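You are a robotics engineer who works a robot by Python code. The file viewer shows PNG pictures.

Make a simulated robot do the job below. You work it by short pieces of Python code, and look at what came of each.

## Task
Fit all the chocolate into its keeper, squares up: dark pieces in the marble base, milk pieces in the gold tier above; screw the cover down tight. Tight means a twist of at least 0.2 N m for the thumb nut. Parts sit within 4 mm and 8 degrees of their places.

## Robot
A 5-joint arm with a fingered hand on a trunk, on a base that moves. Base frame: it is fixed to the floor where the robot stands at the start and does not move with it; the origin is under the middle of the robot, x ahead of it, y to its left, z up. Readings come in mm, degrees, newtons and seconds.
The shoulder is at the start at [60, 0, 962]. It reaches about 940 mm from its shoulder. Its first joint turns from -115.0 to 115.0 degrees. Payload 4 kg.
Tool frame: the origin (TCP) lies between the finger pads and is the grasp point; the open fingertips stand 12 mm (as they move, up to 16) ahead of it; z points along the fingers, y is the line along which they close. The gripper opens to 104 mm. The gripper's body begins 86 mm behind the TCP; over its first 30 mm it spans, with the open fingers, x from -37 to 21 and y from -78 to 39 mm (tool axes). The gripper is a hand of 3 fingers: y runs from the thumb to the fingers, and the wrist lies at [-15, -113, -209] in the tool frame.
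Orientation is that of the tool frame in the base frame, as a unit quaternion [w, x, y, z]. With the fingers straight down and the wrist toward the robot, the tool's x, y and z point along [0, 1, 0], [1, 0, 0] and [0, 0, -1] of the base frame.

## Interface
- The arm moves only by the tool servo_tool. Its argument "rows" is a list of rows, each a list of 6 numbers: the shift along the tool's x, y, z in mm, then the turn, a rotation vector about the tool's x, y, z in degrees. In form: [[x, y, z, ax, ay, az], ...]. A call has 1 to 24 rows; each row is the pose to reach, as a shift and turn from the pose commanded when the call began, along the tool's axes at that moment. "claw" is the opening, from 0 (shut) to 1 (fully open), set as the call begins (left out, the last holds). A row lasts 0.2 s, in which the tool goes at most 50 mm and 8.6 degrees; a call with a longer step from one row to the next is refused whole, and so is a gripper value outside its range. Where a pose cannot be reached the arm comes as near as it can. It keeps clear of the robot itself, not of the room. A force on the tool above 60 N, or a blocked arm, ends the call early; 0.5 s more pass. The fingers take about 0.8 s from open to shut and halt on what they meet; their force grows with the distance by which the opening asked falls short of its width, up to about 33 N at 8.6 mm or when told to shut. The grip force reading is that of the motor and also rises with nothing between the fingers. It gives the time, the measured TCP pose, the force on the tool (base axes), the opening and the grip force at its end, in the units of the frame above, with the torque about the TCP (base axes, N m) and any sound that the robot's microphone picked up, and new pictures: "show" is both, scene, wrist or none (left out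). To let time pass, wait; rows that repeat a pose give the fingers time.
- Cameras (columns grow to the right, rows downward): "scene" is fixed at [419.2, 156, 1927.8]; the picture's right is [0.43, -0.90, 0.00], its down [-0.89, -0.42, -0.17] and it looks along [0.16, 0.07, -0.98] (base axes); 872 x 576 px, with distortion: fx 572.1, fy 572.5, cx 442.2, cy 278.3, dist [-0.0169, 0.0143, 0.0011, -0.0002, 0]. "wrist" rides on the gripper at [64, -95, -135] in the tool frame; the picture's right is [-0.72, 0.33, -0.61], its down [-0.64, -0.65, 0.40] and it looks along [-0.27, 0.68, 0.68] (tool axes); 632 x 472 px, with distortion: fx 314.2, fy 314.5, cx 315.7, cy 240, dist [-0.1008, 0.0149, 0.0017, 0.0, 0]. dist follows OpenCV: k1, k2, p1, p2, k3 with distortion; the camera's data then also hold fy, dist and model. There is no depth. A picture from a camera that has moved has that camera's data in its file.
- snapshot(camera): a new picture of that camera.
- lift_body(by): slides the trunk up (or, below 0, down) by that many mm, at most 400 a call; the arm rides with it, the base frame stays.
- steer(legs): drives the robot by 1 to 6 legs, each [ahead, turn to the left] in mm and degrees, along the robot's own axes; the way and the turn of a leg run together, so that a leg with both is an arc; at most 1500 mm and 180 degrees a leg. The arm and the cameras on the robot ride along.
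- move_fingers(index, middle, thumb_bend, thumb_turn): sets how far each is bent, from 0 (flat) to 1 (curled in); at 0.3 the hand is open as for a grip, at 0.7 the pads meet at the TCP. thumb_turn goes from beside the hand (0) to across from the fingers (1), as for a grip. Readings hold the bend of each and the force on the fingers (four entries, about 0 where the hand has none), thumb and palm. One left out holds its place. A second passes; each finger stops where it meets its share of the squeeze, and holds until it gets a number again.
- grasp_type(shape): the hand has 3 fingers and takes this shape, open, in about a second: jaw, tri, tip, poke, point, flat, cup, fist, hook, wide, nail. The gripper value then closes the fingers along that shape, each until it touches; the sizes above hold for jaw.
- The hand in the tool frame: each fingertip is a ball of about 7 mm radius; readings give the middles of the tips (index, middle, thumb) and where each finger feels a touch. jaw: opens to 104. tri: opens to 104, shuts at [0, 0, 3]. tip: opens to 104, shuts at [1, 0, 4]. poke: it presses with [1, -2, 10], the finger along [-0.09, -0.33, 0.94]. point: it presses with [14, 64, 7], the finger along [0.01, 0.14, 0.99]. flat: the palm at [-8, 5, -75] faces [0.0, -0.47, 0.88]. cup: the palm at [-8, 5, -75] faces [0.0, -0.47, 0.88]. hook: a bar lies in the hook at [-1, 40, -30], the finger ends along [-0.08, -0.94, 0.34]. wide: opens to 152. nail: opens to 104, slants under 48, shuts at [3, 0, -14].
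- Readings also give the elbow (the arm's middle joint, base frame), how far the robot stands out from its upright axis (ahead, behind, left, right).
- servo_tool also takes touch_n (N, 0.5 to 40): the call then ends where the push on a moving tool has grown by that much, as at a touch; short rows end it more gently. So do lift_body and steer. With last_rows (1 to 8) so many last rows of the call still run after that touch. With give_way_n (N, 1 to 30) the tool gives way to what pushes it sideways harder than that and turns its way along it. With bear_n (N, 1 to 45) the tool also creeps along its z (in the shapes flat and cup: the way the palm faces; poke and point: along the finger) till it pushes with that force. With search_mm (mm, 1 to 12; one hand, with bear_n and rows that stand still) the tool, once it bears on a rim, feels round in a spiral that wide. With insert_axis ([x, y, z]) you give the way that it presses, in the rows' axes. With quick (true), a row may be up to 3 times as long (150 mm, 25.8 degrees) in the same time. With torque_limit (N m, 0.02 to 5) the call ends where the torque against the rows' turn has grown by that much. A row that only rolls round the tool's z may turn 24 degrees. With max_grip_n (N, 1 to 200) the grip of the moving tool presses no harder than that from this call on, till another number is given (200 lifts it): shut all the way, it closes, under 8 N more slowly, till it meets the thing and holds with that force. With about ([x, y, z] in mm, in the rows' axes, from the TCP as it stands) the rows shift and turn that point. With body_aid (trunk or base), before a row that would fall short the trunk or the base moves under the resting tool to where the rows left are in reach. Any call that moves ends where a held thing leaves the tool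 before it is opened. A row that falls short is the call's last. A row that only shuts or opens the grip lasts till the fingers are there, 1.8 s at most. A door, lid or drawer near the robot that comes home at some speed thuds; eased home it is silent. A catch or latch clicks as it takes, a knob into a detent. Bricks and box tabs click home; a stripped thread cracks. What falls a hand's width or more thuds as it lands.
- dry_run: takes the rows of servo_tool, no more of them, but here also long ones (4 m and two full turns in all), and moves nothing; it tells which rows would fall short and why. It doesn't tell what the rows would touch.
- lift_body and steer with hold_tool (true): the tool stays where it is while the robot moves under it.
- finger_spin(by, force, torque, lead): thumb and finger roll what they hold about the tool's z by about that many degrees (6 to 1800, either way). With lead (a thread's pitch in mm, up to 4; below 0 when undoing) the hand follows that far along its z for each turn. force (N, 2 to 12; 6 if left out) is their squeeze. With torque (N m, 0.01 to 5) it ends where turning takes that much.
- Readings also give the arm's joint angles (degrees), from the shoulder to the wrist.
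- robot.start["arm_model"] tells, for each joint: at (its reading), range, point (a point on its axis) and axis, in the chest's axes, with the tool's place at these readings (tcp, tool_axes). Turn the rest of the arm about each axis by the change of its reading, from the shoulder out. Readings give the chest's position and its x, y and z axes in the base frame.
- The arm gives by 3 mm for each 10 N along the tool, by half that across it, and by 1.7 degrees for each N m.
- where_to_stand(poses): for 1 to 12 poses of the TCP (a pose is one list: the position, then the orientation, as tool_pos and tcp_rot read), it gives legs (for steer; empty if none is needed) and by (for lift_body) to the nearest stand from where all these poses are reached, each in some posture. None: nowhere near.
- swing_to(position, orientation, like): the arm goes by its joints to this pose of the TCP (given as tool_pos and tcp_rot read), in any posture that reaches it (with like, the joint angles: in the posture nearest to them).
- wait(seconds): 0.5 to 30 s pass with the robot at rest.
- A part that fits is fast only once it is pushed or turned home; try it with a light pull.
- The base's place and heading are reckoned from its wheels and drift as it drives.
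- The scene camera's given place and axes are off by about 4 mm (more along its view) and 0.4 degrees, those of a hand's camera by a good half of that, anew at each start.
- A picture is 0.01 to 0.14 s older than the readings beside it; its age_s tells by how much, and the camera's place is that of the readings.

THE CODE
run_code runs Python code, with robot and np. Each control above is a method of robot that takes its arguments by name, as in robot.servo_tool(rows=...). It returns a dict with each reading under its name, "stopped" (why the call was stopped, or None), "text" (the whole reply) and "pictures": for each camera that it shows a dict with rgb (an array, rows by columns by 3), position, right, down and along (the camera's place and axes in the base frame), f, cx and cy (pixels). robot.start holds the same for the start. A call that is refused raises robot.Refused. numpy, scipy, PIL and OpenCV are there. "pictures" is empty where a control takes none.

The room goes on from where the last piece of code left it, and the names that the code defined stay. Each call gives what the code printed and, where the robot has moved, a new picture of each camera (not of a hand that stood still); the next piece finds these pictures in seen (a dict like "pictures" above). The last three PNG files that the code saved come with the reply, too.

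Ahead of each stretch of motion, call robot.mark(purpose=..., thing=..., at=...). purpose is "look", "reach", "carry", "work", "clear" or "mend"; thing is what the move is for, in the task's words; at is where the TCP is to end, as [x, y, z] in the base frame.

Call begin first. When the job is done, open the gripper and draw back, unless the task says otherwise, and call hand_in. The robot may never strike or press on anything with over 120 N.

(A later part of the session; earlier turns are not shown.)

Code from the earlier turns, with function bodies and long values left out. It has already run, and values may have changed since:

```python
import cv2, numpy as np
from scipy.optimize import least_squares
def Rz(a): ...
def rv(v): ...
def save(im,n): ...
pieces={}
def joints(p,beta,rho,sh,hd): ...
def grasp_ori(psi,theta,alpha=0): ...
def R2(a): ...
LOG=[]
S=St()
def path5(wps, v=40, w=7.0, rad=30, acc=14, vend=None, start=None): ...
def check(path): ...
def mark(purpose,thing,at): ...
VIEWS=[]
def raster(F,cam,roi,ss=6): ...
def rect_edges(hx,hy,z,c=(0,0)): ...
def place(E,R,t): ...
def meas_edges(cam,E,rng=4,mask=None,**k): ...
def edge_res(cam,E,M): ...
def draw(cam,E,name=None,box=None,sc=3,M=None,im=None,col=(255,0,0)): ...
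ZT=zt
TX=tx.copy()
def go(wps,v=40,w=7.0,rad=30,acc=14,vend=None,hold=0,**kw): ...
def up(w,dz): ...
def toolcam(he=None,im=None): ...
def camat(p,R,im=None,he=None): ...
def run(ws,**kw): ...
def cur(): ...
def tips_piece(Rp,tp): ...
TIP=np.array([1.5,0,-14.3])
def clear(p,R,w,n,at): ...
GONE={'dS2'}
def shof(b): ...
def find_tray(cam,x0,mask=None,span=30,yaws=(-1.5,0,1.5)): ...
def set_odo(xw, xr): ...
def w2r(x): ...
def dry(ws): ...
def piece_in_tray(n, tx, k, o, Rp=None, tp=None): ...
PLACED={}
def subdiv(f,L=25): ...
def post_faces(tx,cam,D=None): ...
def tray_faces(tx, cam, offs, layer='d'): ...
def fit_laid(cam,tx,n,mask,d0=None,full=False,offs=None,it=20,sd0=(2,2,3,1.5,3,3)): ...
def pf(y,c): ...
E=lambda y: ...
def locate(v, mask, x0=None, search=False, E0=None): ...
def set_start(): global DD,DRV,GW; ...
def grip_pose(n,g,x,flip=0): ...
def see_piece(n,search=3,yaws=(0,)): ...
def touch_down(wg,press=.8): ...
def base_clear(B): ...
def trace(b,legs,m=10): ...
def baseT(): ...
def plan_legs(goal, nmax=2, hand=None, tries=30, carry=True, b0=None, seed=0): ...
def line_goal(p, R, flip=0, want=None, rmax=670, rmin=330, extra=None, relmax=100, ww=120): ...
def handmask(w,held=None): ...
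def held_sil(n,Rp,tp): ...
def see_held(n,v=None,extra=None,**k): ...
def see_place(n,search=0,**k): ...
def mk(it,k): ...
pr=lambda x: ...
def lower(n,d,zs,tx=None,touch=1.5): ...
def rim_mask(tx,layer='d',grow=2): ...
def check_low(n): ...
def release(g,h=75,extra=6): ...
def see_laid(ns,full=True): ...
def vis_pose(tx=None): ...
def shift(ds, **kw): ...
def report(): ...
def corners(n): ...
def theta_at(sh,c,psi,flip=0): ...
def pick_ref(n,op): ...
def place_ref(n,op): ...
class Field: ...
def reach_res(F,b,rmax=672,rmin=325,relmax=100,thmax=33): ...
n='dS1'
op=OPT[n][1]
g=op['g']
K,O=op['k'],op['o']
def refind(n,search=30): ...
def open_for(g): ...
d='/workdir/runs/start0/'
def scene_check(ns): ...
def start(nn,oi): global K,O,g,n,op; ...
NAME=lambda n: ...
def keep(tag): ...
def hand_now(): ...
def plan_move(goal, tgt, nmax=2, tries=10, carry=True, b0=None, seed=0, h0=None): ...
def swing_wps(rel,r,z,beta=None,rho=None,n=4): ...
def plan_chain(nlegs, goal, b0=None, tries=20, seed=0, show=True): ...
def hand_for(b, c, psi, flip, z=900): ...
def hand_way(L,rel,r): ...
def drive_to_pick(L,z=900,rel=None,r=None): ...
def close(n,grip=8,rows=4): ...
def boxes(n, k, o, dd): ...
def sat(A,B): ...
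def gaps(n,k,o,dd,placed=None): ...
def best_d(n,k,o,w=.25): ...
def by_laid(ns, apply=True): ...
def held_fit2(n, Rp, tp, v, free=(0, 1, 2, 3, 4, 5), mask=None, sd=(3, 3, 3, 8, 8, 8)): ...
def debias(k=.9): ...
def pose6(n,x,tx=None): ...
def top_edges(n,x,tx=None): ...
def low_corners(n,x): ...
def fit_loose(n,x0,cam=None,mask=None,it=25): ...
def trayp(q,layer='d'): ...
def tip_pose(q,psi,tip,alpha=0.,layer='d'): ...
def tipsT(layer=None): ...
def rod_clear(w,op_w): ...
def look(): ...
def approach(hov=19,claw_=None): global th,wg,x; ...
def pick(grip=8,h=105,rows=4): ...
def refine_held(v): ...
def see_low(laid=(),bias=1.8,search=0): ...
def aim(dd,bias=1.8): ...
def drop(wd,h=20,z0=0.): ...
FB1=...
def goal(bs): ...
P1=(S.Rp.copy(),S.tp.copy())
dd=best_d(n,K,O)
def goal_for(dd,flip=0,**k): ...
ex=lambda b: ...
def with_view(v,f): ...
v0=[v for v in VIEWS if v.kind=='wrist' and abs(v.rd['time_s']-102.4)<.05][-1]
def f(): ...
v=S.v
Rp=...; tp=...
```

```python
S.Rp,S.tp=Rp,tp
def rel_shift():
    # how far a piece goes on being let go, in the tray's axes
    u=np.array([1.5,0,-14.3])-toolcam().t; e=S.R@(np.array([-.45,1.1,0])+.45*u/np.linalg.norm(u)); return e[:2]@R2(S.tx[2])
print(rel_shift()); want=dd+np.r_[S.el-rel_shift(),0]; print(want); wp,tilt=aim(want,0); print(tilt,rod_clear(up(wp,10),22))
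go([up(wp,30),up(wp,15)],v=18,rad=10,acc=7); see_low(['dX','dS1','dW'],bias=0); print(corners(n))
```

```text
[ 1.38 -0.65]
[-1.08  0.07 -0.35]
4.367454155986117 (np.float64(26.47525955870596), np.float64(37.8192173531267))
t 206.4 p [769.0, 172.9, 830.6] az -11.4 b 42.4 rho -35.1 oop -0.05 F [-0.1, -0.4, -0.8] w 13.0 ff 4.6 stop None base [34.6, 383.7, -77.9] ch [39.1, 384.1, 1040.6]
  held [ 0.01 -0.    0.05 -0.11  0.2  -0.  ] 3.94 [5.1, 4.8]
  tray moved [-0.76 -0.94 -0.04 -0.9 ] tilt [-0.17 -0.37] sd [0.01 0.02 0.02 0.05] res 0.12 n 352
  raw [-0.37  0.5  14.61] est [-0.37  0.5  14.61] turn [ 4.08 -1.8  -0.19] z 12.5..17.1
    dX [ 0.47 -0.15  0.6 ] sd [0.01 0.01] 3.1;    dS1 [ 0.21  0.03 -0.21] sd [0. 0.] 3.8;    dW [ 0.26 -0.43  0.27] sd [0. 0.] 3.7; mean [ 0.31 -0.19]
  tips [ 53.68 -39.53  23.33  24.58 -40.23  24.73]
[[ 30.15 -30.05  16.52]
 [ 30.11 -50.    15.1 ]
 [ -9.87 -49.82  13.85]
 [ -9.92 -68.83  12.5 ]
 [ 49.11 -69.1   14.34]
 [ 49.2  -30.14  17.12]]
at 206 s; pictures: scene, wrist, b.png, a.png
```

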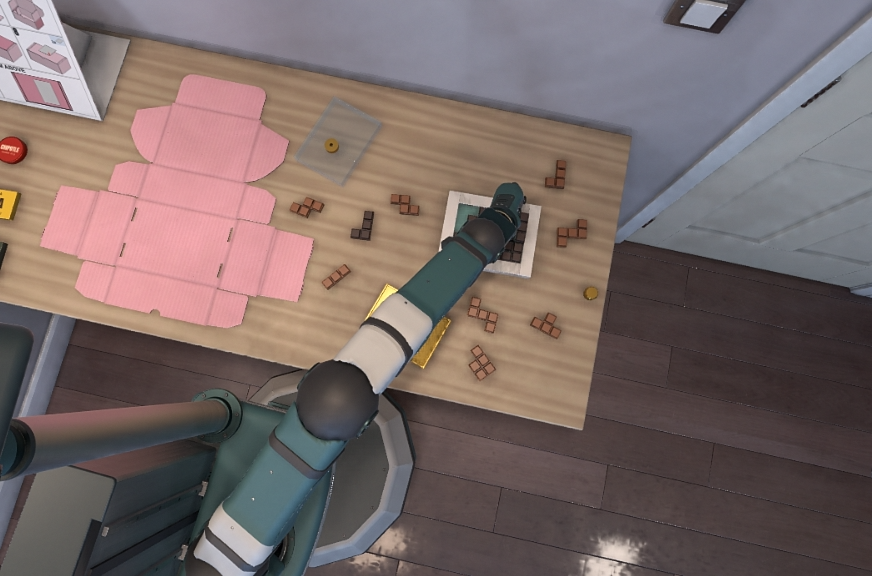

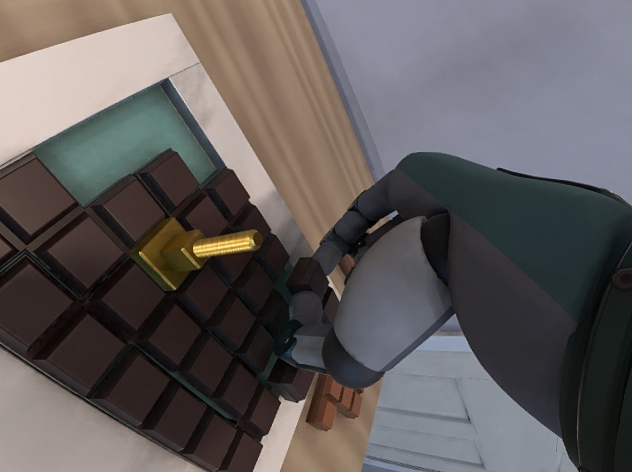

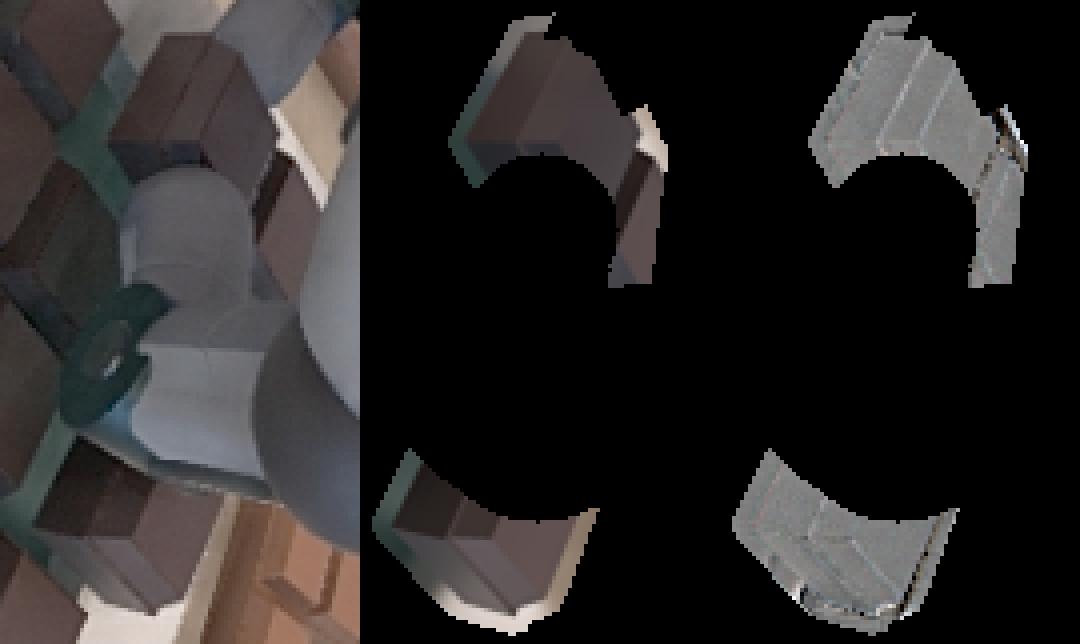

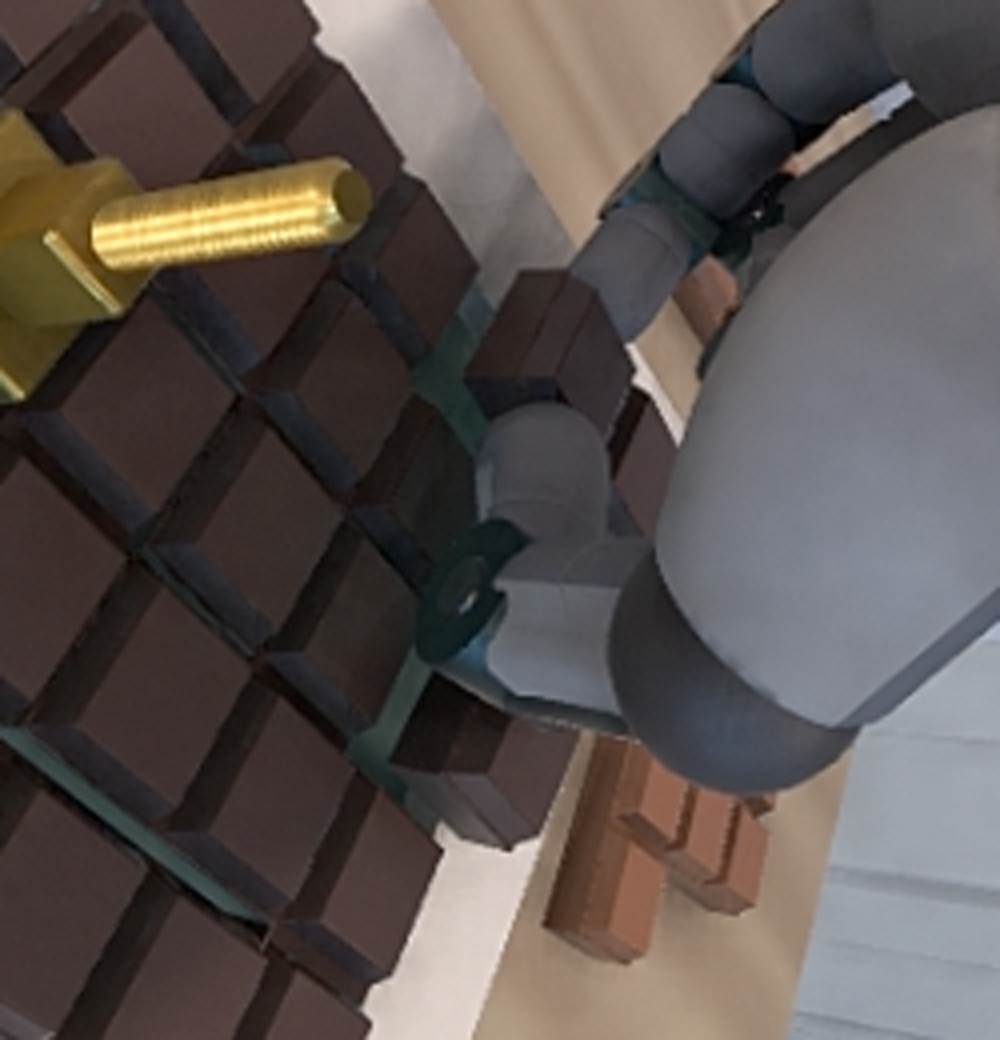

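```python
shift([(-.5,-.35,-1.8),(-.6,-.45,-3.4),(-.6,-.45,-4.2)]); see_low(['dX','dS1','dW'],bias=0); report(); print(corners(n))
```

```text
shifted [0.6, -0.6, -0.5] [5.0, 4.7]  t 207.0
  held [-0.04 -0.03  0.04 -0.04  0.13 -0.08] 3.93 [5.0, 4.7]
  tray moved [ 0.12 -0.87  0.05  0.41] tilt [-0.14 -0.42] sd [0.01 0.02 0.02 0.05] res 0.14 n 352
  raw [-1.05 -0.25 11.43] est [-1.05 -0.25 11.43] turn [ 4.21 -1.8  -0.16] z 9.3..14.0
    dX [ 0.44 -0.16  0.5 ] sd [0.01 0.01] 3.0;    dS1 [ 0.21  0.04 -0.28] sd [0. 0.] 3.6;    dW [ 0.26 -0.43  0.24] sd [0. 0.] 3.6; mean [ 0.31 -0.18]
  tips [ 53.01 -40.25  20.22  23.91 -40.93  21.63]
  cmd [-0.6  -0.45 -4.2 ] got [-0.68 -0.71 -3.11] err radial/left/up [ 0.05 -0.26  1.09] dj [ 0.1  0.2  0.1 -0.3 -0.1]
[[ 29.46 -30.81  13.41]
 [ 29.43 -50.75  11.94]
 [-10.55 -50.6   10.69]
 [-10.58 -69.6    9.29]
 [ 48.45 -69.83  11.14]
 [ 48.51 -30.88  14.  ]]
at 207 s; pictures: scene, wrist, b.png, a.png
```

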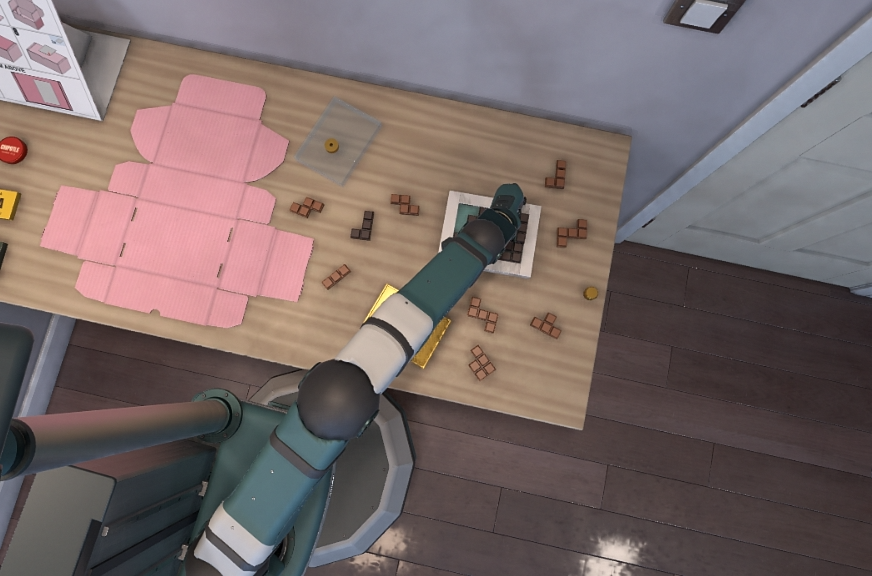

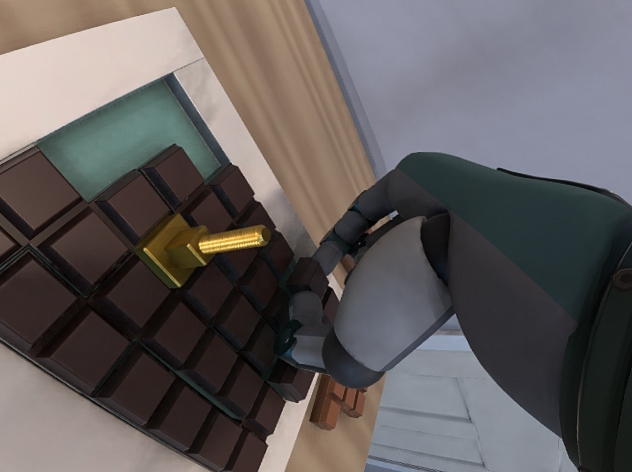

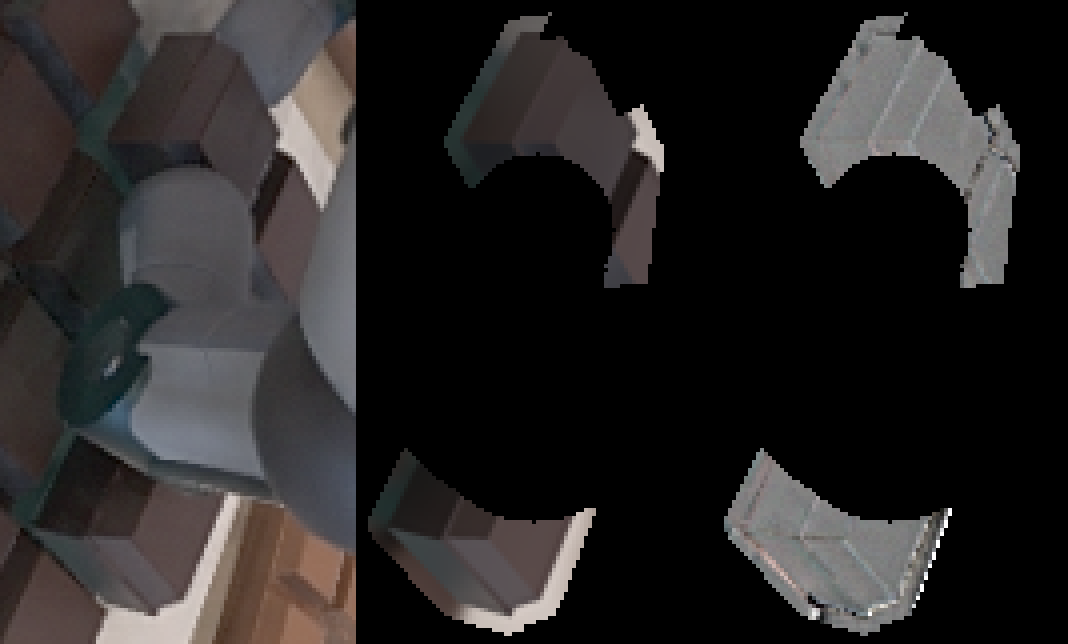

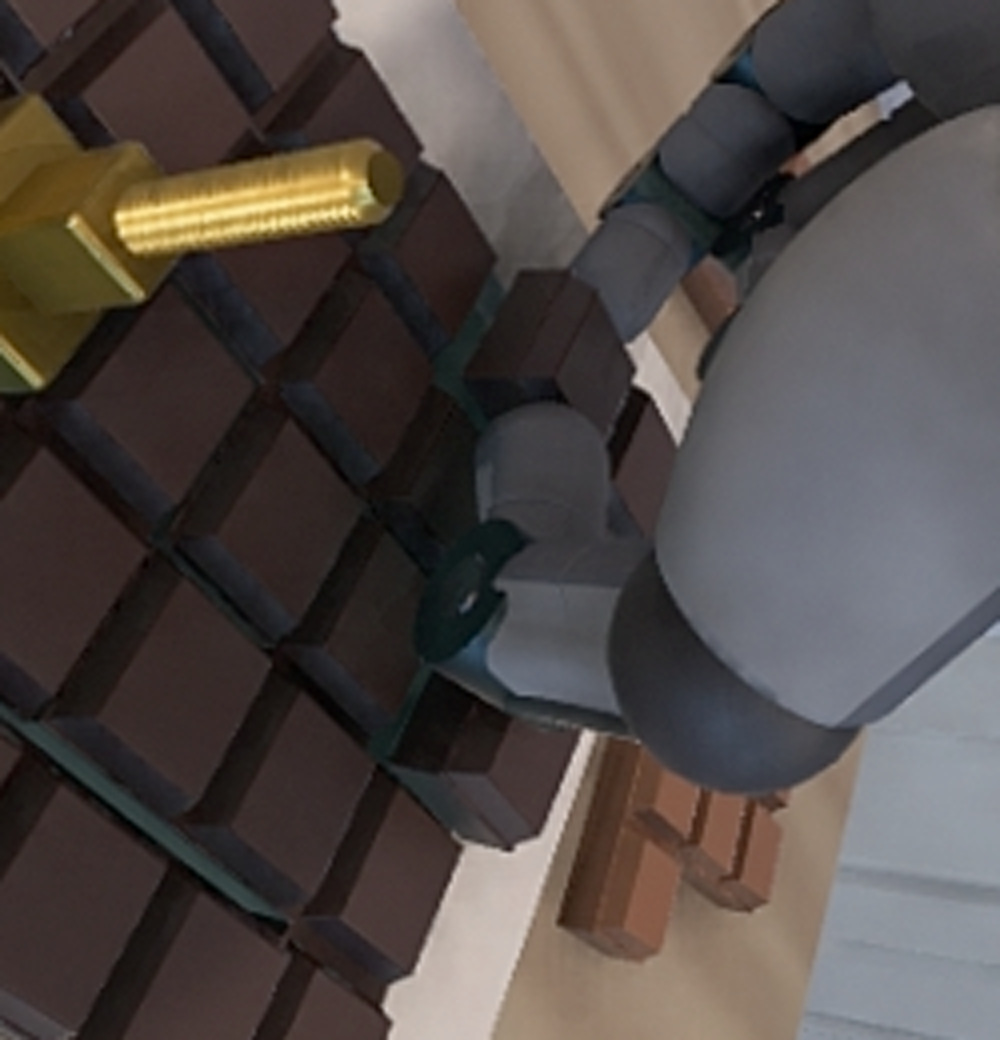

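```python
shift([(0,.3,-1.)]); mark('clear',NAME(n),up(cur(),20)); drop(21); PLACED[n]=(K,O,dd.copy()); GONE.add(n); see_laid(['dL1','dX'])
```

```text
shifted [-0.5, 0.4, 0.0] [5.3, 5.5]  t 207.6
t 209.7 p [770.3, 172.1, 849.6] az -11.4 b 42.4 rho -35.2 oop -0.02 F [0.7, -0.2, 0.3] w 20.1 ff 0.3 stop None base [34.6, 383.7, -77.9] ch [39.0, 384.1, 1040.6]
  tray moved [1.59 0.24 0.58 1.89] tilt [-0.8   4.48] sd [0.03 0.04 0.05 0.07] res 0.19 n 221
  dL1 flat [ 0.7  -1.25  1.63] 5.33 free [ 0.58 -0.03 -0.1   4.36  0.19 -4.76] 4.13 sd [0.02 0.03 0.07]
  dX flat [ 1.68 -2.82 -3.51] 3.97 free [ 0.92 -0.6  -1.09  3.59 -0.74 -4.75] 3.45 sd [0.02 0.01 0.04]
at 210 s; pictures: scene, wrist, b.png, a.png
```

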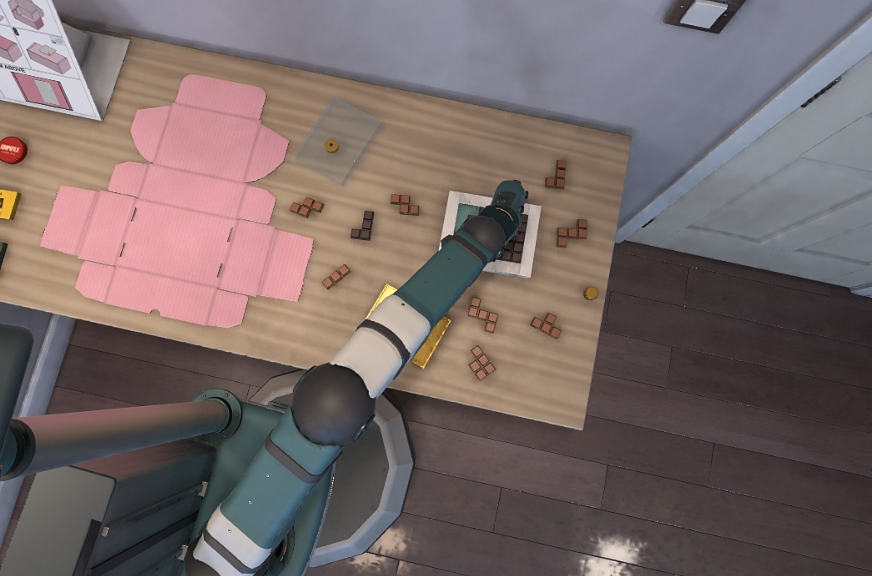

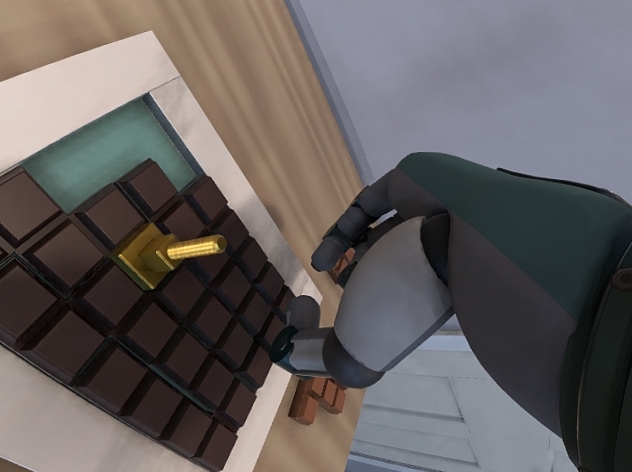

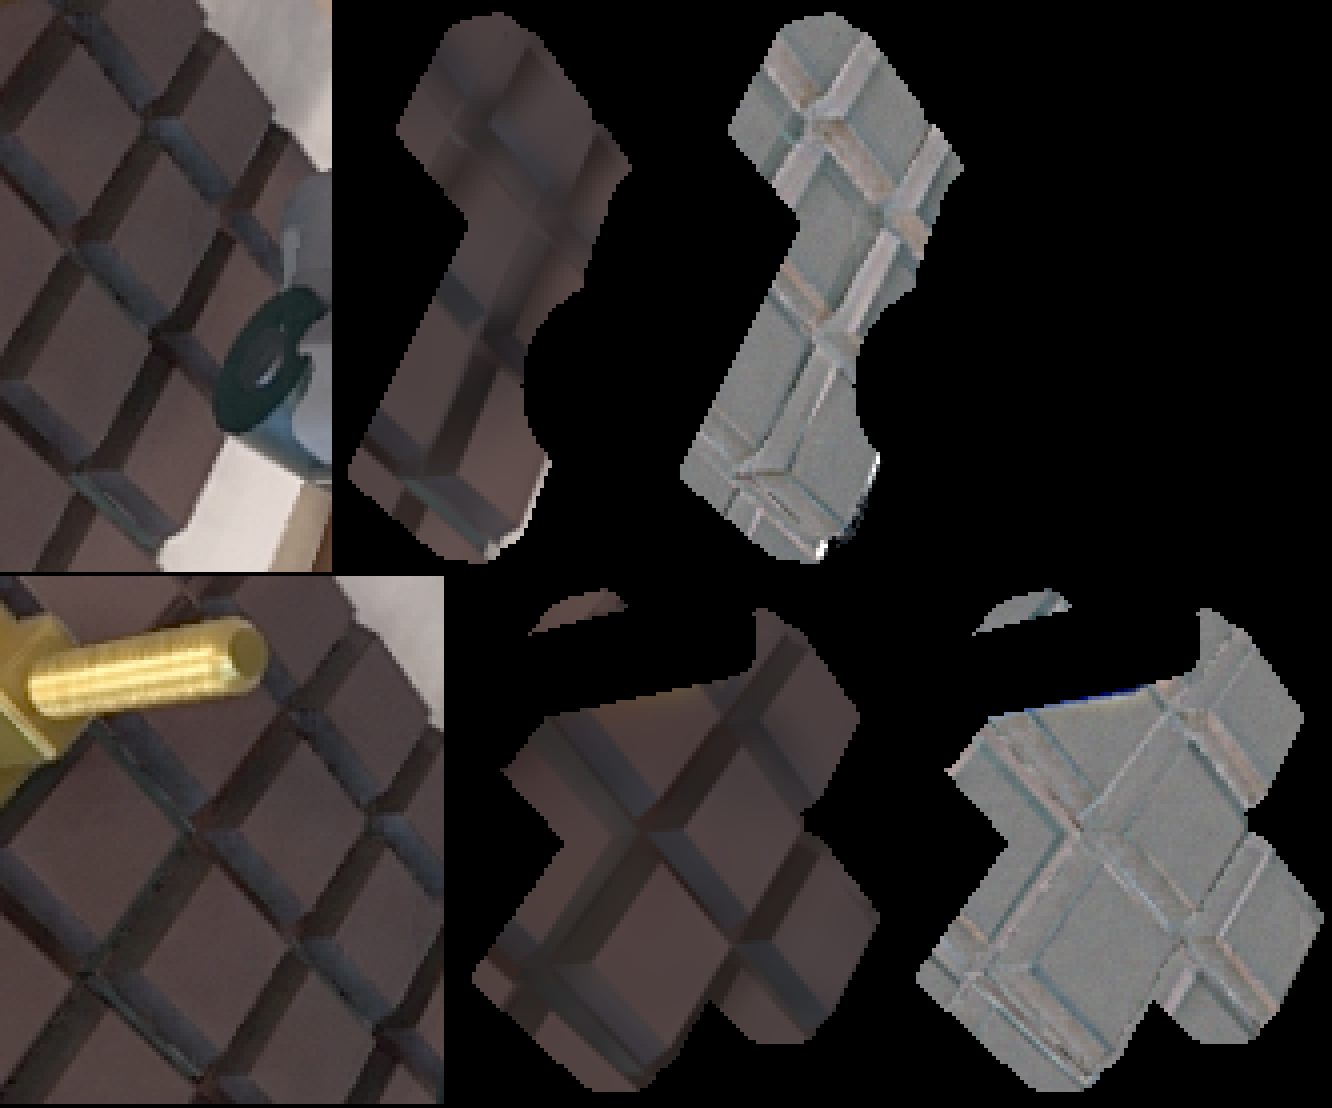

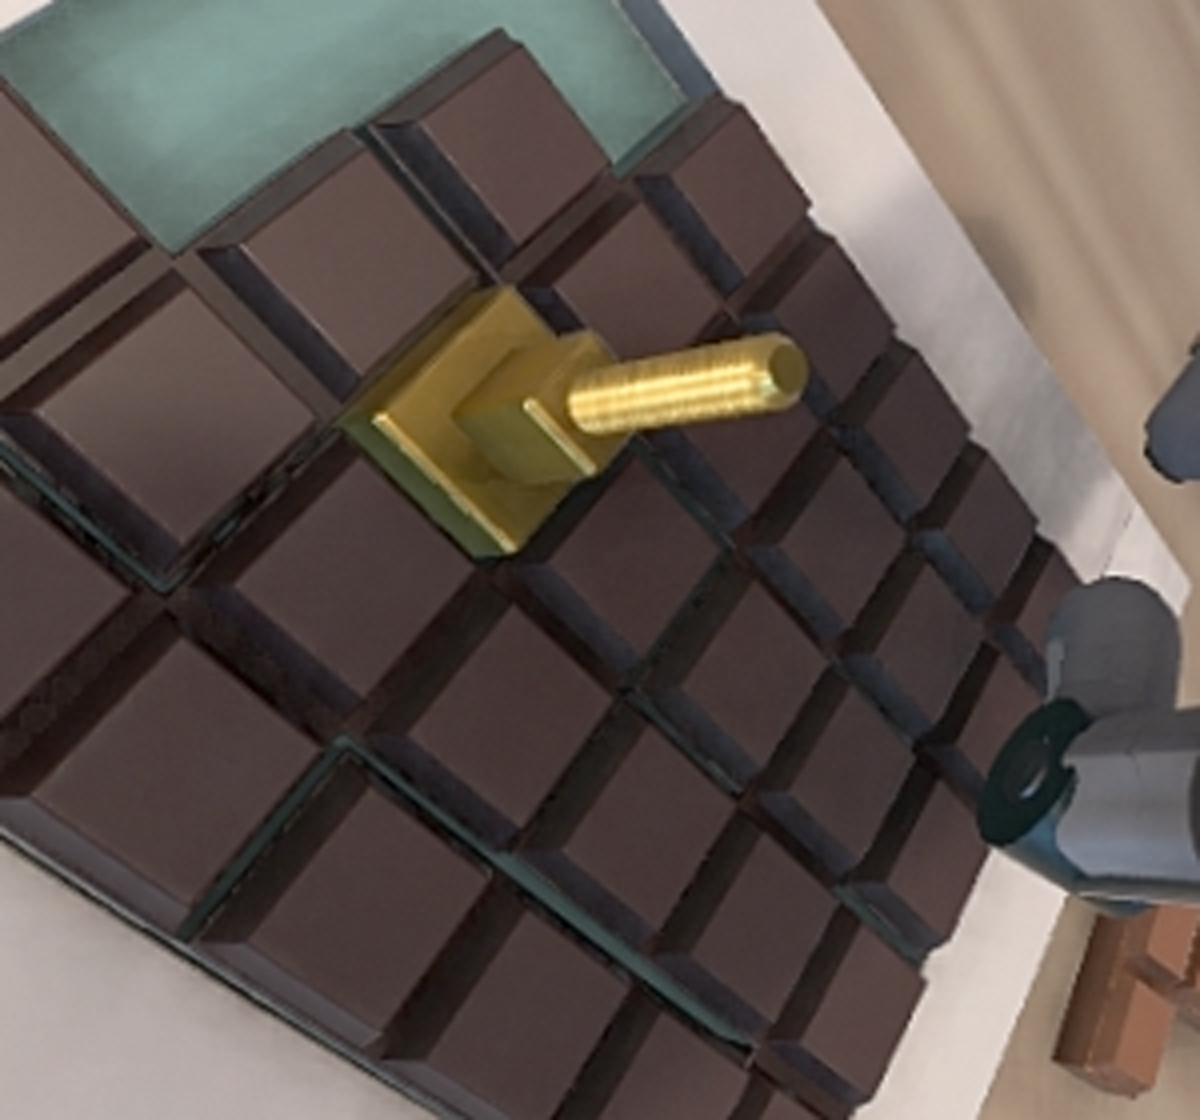

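```python
code='''
def laid_mask(cam,tx,layer='d',grow=1):
    F=[(f,c) for f,c in tray_faces(tx,cam,PLACED,layer) if c!=20 and c>=6 and ((f-cam.t)@cam.R[:,2]).min()>20]+[(f,c) for f,c in post_faces(tx,cam) if c>=35]
    F=[(f,c) for f,c in F if (np.hypot(*((f-cam.t)@cam.R)[:,:2].T)<1.8*((f-cam.t)@cam.R[:,2])).all()]
    L=raster(F,cam,(0,0,632,472),1)>0
    return ~(cv2.dilate(L.astype(np.uint8),np.ones((2*grow+1,)*2,np.uint8))>0)
def locate(v,mask,x0=None,search=False,E0=None):
    # the marble base in the readings' frame, and a camera levelled against it
    cam=camat(S.p,S.R,v.im); x0=w2r(TX[:4]) if x0 is None else x0[:4]
    if search: x0=find_tray(cam,x0,mask,span=search)
    E0=E0 or rect_edges(TX[4],TX[5],0)+rect_edges(TX[6],TX[7],0)
    E=lambda y:place(E0,rv([y[4],y[5],0])@Rz(y[2]),np.array([y[0],y[1],y[3]])); y0=np.r_[x0,0,0]; y=y0.copy()
    for rng in (5,3,2,2):
        m=mask&laid_mask(cam,np.r_[y[:4],TX[4:]],grow=0)
        M=meas_edges(cam,E(y),rng,mask=m,step=3); o=least_squares(lambda y:np.r_[edge_res(cam,E(y),M),(y-y0)/np.array([20,20,3,3,.12,.12] if rng<5 else [20,20,1,1,.02,.02])*.3],y,loss='cauchy',f_scale=.25 if rng<3 else 1.); y=o.x
    S.M=M; S.E=E(y); S.cam0=cam; sd=np.sqrt(np.diag(np.linalg.inv(o.jac.T@o.jac)))*.3; c=np.array([y[0],y[1],y[3]]); Q=rv([y[4],y[5],0]).T
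    c2=cam.copy(); c2.R=Q@cam.R; c2.t=Q@(cam.t-c)+c; tx=np.r_[y[:4],TX[4:]]
    print('  tray moved',y[:4]-w2r(TX[:4]),'tilt',y[4:],'sd',sd[:4],'res %.2f n %d'%(np.median(abs(o.fun)),len(o.fun)))
    set_odo(TX,tx); S.tx=tx; return tx,c2
'''
open(d+'lib27.py','w').write(code); exec(code)
PLACED['dX']=(*PLACED['dX'][:2],np.array([.29,-.67,-.69])); PLACED['dL1']=(K,O,dd.copy())
set_odo(TX,S.tx-np.r_[1.59,.24,.58,1.89,0,0,0,0]); see_laid(['dL1','dX']); draw(S.cam0,S.E,'a.png',(0,0,400,472),2,S.M); print(baseT(),FB1(shof(baseT())))
```

```text
tray moved [-1.92 -0.79  0.14  2.48] tilt [-0.31 -0.05] sd [0.12 0.05 0.04 0.06] res 0.06 n 166
  dL1 flat [-0.28 -0.85 -0.26] 4.83 free [-0.7   1.37  3.08  2.28  1.19 -3.47] 4.83 sd [0.02 0.01 0.03]
  dX flat [-0.32 -0.94 -0.26] 4.20 free [-1.13  0.62  0.16  2.2   0.67 -0.79] 4.15 sd [0.01 0.01 0.04]
[136.09 365.63 -92.7 ] (np.float64(-4.293807731055807), np.float64(674.3624892410749), np.float64(-0.6988861151387209))
at 210 s; pictures: b.png, a.png
```

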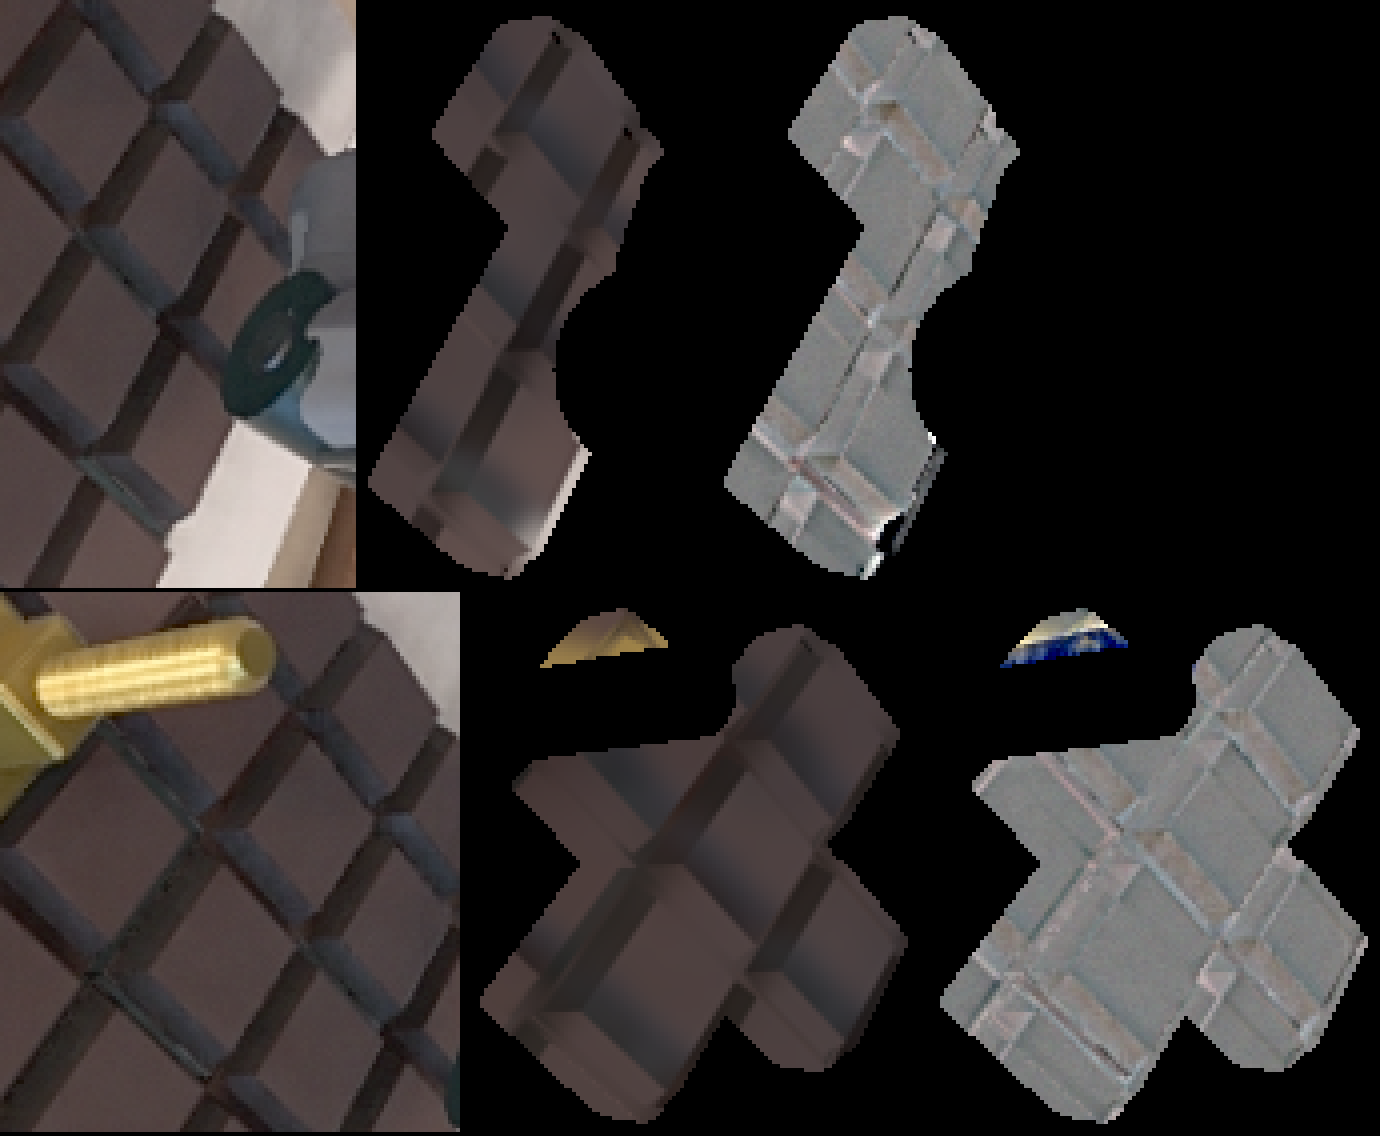

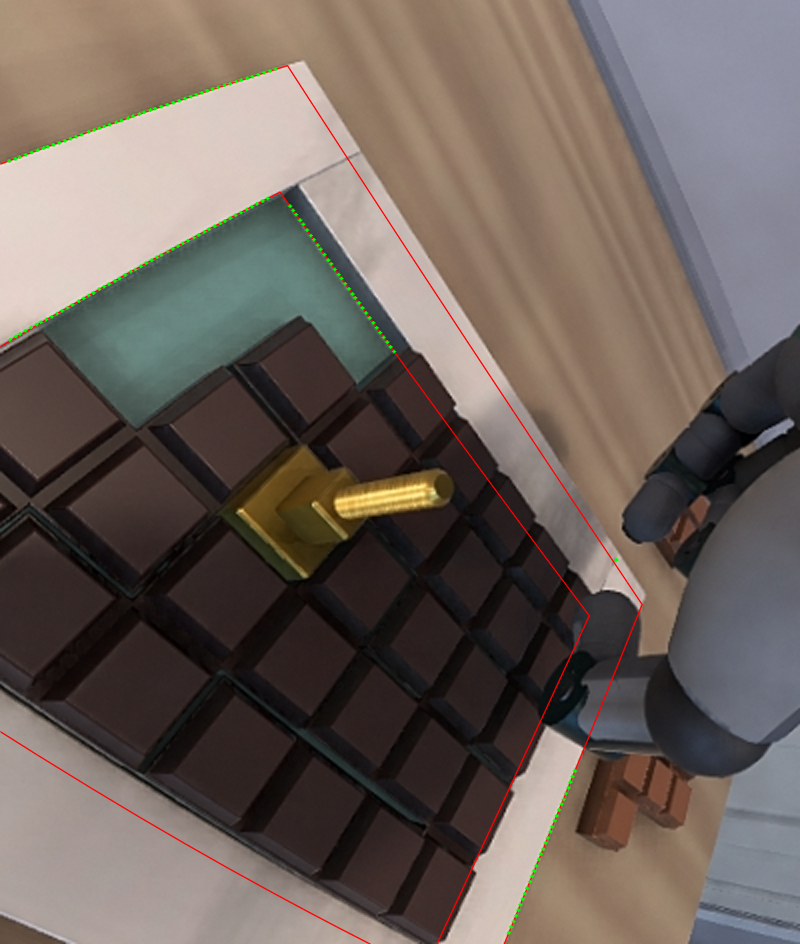

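```python
PLACED['dX']=(*PLACED['dX'][:2],np.array([.29,-.67,-.69])); PLACED['dL1']=(K,O,dd.copy())
set_odo(TX,S.tx-np.r_[-1.92,-.79,.14,2.48,0,0,0,0]); locate(S.v,S.m,search=8)
see_laid(['dL1','dX']); draw(S.cam0,S.E,'a.png',(0,0,400,472),2,S.M); print(baseT(),FB1(shof(baseT())))
```

```text
tray moved [ 2.09  0.36 -0.02  2.75] tilt [-0.11 -0.36] sd [0.02 0.02 0.03 0.05] res 0.11 n 346
  tray moved [-0.  0. -0.  0.] tilt [-0.11 -0.36] sd [0.02 0.02 0.03 0.05] res 0.10 n 345
  dL1 flat [ 0.68 -0.4   0.31] 3.37 free [0.43 0.05 0.49 0.26 0.74 0.23] 3.31 sd [0.01 0.01 0.02]
  dX flat [ 0.67 -0.77 -0.28] 3.05 free [ 0.33 -0.42 -0.53  0.51 -0.    0.4 ] 3.01 sd [0.01 0.01 0.03]
[130.96 363.78 -92.54] (np.float64(-4.133356732044454), np.float64(679.2522411021874), np.float64(-0.5372627794114745))
at 210 s; pictures: b.png, a.png
```

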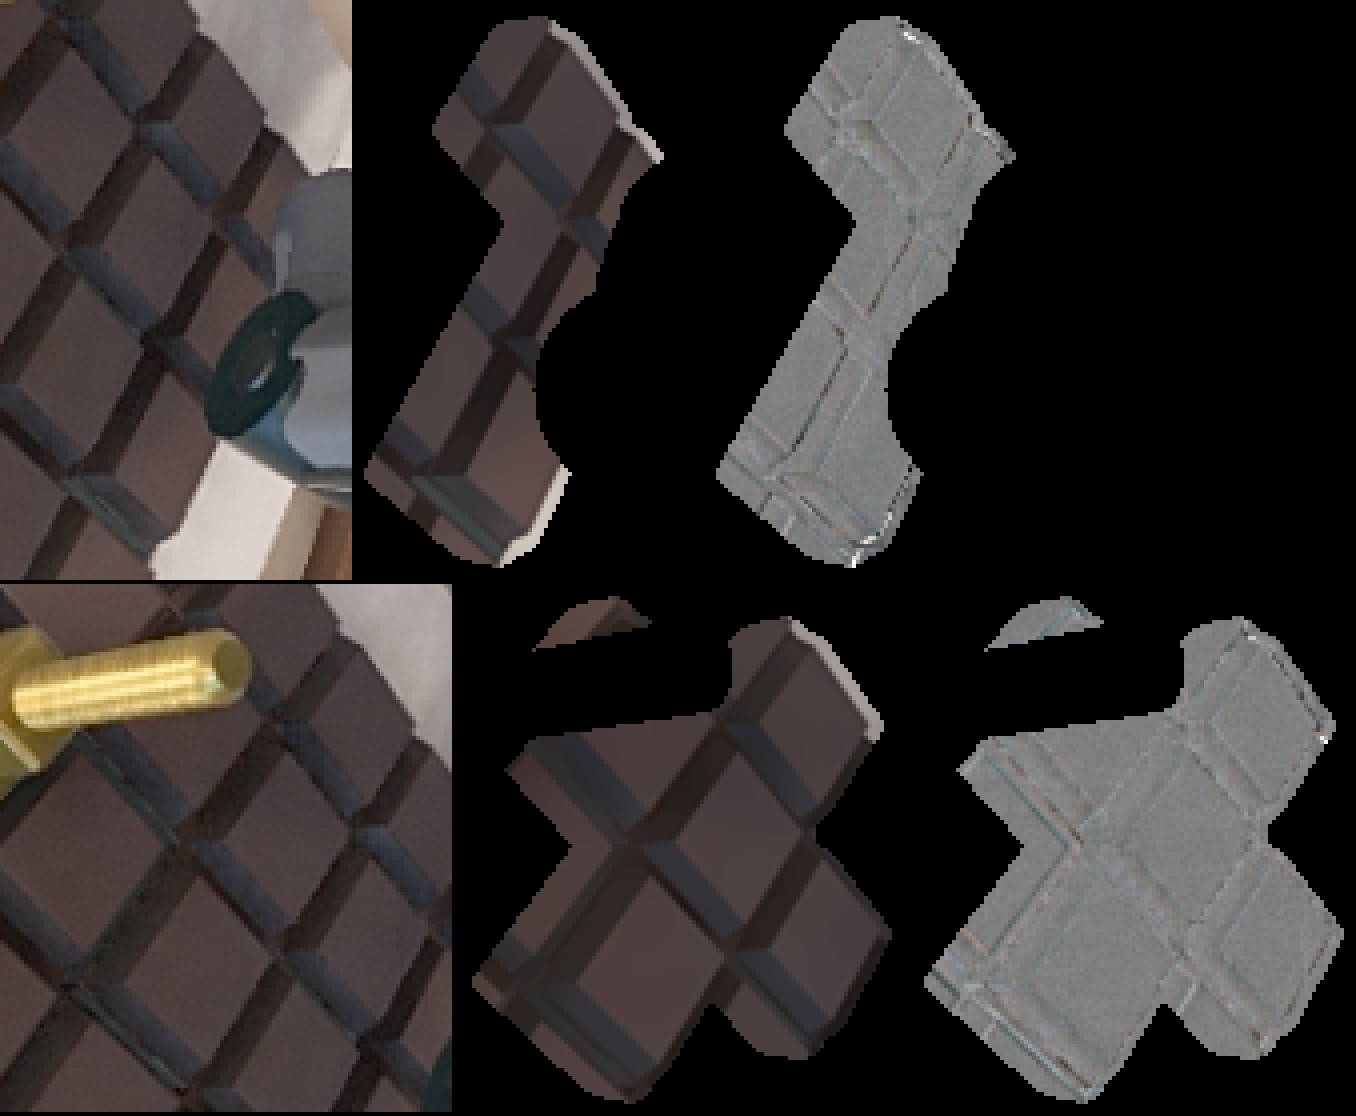

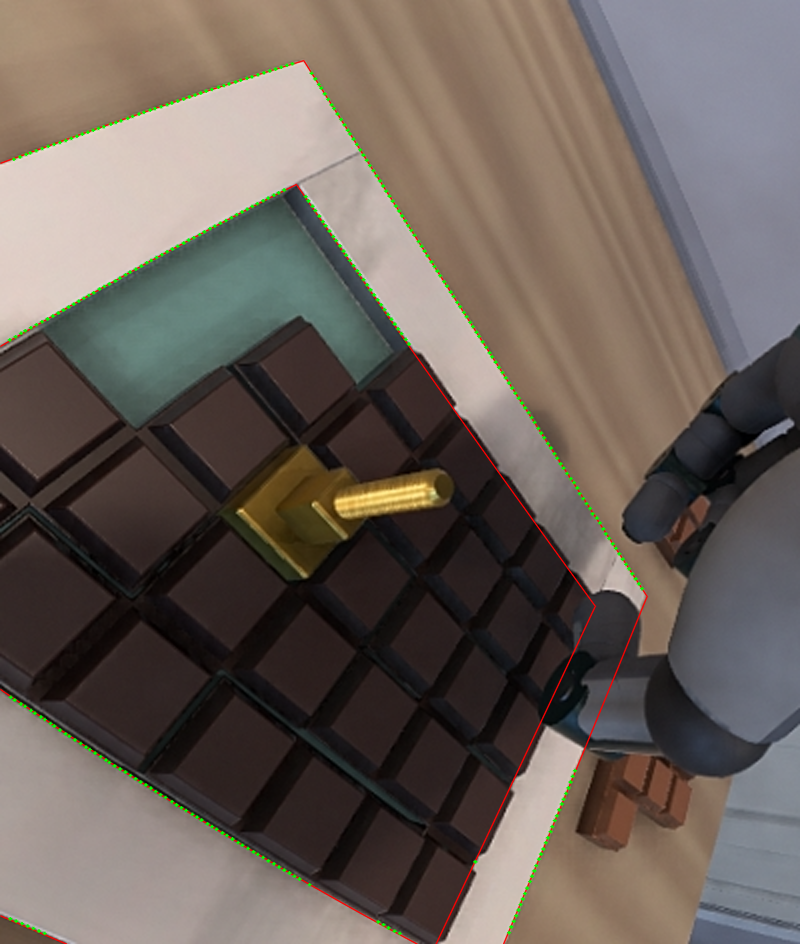

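```python
PLACED['dX']=(*PLACED['dX'][:2],np.array([.35,-.65,-.5])); PLACED['dL1']=(K,O,np.array([.4,-.3,.2]))
start('dL2',0); scene_check(['dL2','mS2']); x=w2r(np.r_[pieces[n]['x'],ZT])
for mis in (0,2.5,-2.5,4,-4):
    g2=dict(g); g2['dir']=g['dir']+mis; wg,th=grip_pose(n,g2,x,1); c,psi,_=pick_ref(n,op); R=grasp_ori(psi+mis,th)
    print(mis,wg,round(th,1),joints(wg[:3],wg[3],wg[4],S.sh,S.hd),joints(wg[:3]+[0,0,70],wg[3],wg[4],S.sh,S.hd),[round(clear(c-R@TIP,R,w_,n,'pick'),1) for w_ in (28,32)])
c,psi,_=place_ref(n,op)
for th in (0,-4,-8,-12,-16): R=grasp_ori(psi,th); print(th,clear(c+[0,0,10]-R@TIP,R,22,n,'place'))
```

```text
dL2 {'c': array([-40.,  19.]), 'dir': 180, 'w': 19.0, 'off': np.float64(14.0), 'kind': 'face'} 2 [0 3]
   dL2 [-0.2  0.3  0.2] 4.4;   mS2 [ 0.1  0.2 -0.4] 4.1;
0 [601.79 449.74 795.72 -37.7  173.23] -4.1 [-91.96  73.42  38.39 105.87 173.23] [-91.96  67.48  38.48 111.73 173.23] [np.float64(16.8), np.float64(16.7)]
2.5 [601.5  450.16 795.82 -37.94 169.87] -6.2 [-91.79  73.53  38.18 106.22 169.87] [-91.79  67.59  38.27 112.07 169.87] [np.float64(16.8), np.float64(16.8)]
-2.5 [602.03 449.3  795.64 -37.55 176.58] -2.1 [-92.13  73.49  38.3  105.76 176.58] [-92.13  67.54  38.4  111.61 176.58] [np.float64(16.8), np.float64(15.4)]
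4 [601.31 450.4  795.89 -38.13 167.84] -7.5 [-91.68  73.69  37.9  106.54 167.84] [-91.68  67.74  38.01 112.38 167.84] [np.float64(16.8), np.float64(16.8)]
-4 [602.16 449.04 795.6  -37.51 178.58] -0.9 [-92.23  73.61  38.1  105.8  178.58] [-92.23  67.65  38.22 111.63 178.58] [np.float64(16.3), np.float64(14.7)]
0 0.29754582751651526
-4 3.1648796989748256
-8 3.8370803661353072
-12 4.283432434359106
-16 4.745455296434482
at 210 s; pictures: none, as the robot has not moved
```

```python
g=dict(g); g['dir']=g['dir']+3; wg,th=grip_pose(n,g,x,1); mark('reach',NAME(n),wg)
wps=[up(cur(),62),np.r_[(S.p[:2]+wg[:2])/2,912,0,68],np.r_[wg[:2],880,wg[3]+3,wg[4]],up(wg,24)]
pa=path5(wps,50,12.5,40,16); print(len(pa),check(pa)); print(np.array([d_ for _,_,d_ in pa]).round())
def go2(wps,v=40,w=7.0,rad=30,acc=14,**kw):
    path=path5(wps,v,w,rad,acc); assert check(path); k=int(np.ceil(len(path)/24)); m=int(np.ceil(len(path)/k))
    for i in range(k):
        r=run([d_ for _,_,d_ in path[i*m:(i+1)*m]],**(kw if i==0 else {a:b for a,b in kw.items() if a!='claw'}))
        if r['stopped'] or 'short' in r['text']: break
print(dry([d_ for _,_,d_ in pa][:24]))
```

```text
21 True
[[770. 172. 860.  42. -35.]
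 [770. 172. 886.  42. -35.]
 [762. 185. 907.  38. -26.]
 [753. 200. 911.  34. -14.]
 [744. 216. 912.  29.  -3.]
 [734. 231. 912.  24.   9.]
 [725. 247. 912.  20.  20.]
 [715. 263. 912.  15.  32.]
 [706. 279. 912.  10.  44.]
 [696. 295. 911.   5.  56.]
 [685. 312. 910.   0.  68.]
 [675. 329. 907.  -4.  81.]
 [664. 347. 904.  -9.  94.]
 [653. 365. 900. -14. 107.]
 [642. 383. 895. -18. 121.]
 [631. 402. 891. -23. 134.]
 [619. 421. 887. -28. 148.]
 [608. 439. 877. -32. 161.]
 [601. 450. 851. -36. 169.]
 [601. 450. 828. -38. 169.]
 [601. 450. 820. -38. 169.]]
every row is in reach
fingertips at the last pose, as now bent (base frame): [[586.0, 440.0, 830.0], [604.0, 456.0, 865.0], [620.0, 455.0, 832.0]]
at 210 s; pictures: scene, wrist
```

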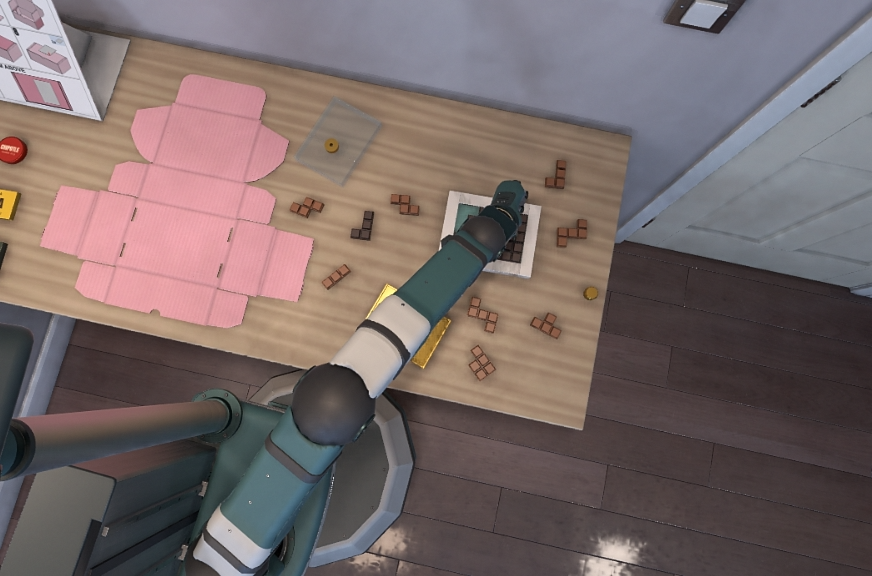

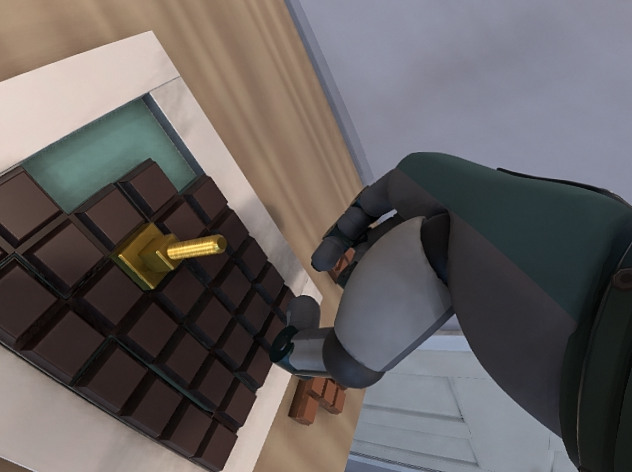

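```python
wps[-1]=up(wg,28); pa=path5(wps,50,12.,40,14); print(len(pa)); assert check(pa) and len(pa)<=24
run([d_ for _,_,d_ in pa],quick=True,claw=open_for(g)); x=see_piece(n,8); wg,th=grip_pose(n,g,x,1); print(wg-cur(),wg,th)
```

```text
22
t 215.2 p [600.8, 452.9, 822.5] az 13.9 b -37.8 rho 169.5 oop -0.01 F [0.6, 0.3, -0.8] w 31.2 ff 0.1 stop None base [34.6, 383.7, -77.9] ch [39.0, 384.2, 1040.6]
  seen dL2 [-2.1   2.1   0.4  -0.41] res 3.7 tips [-61.79  17.47  34.81 -14.46  20.12  35.21]
[ -1.52  -0.84 -27.05  -0.25  -0.52] [599.28 452.06 795.45 -38.02 168.95] -6.784347626450965
at 215 s; pictures: scene, wrist, b.png
```

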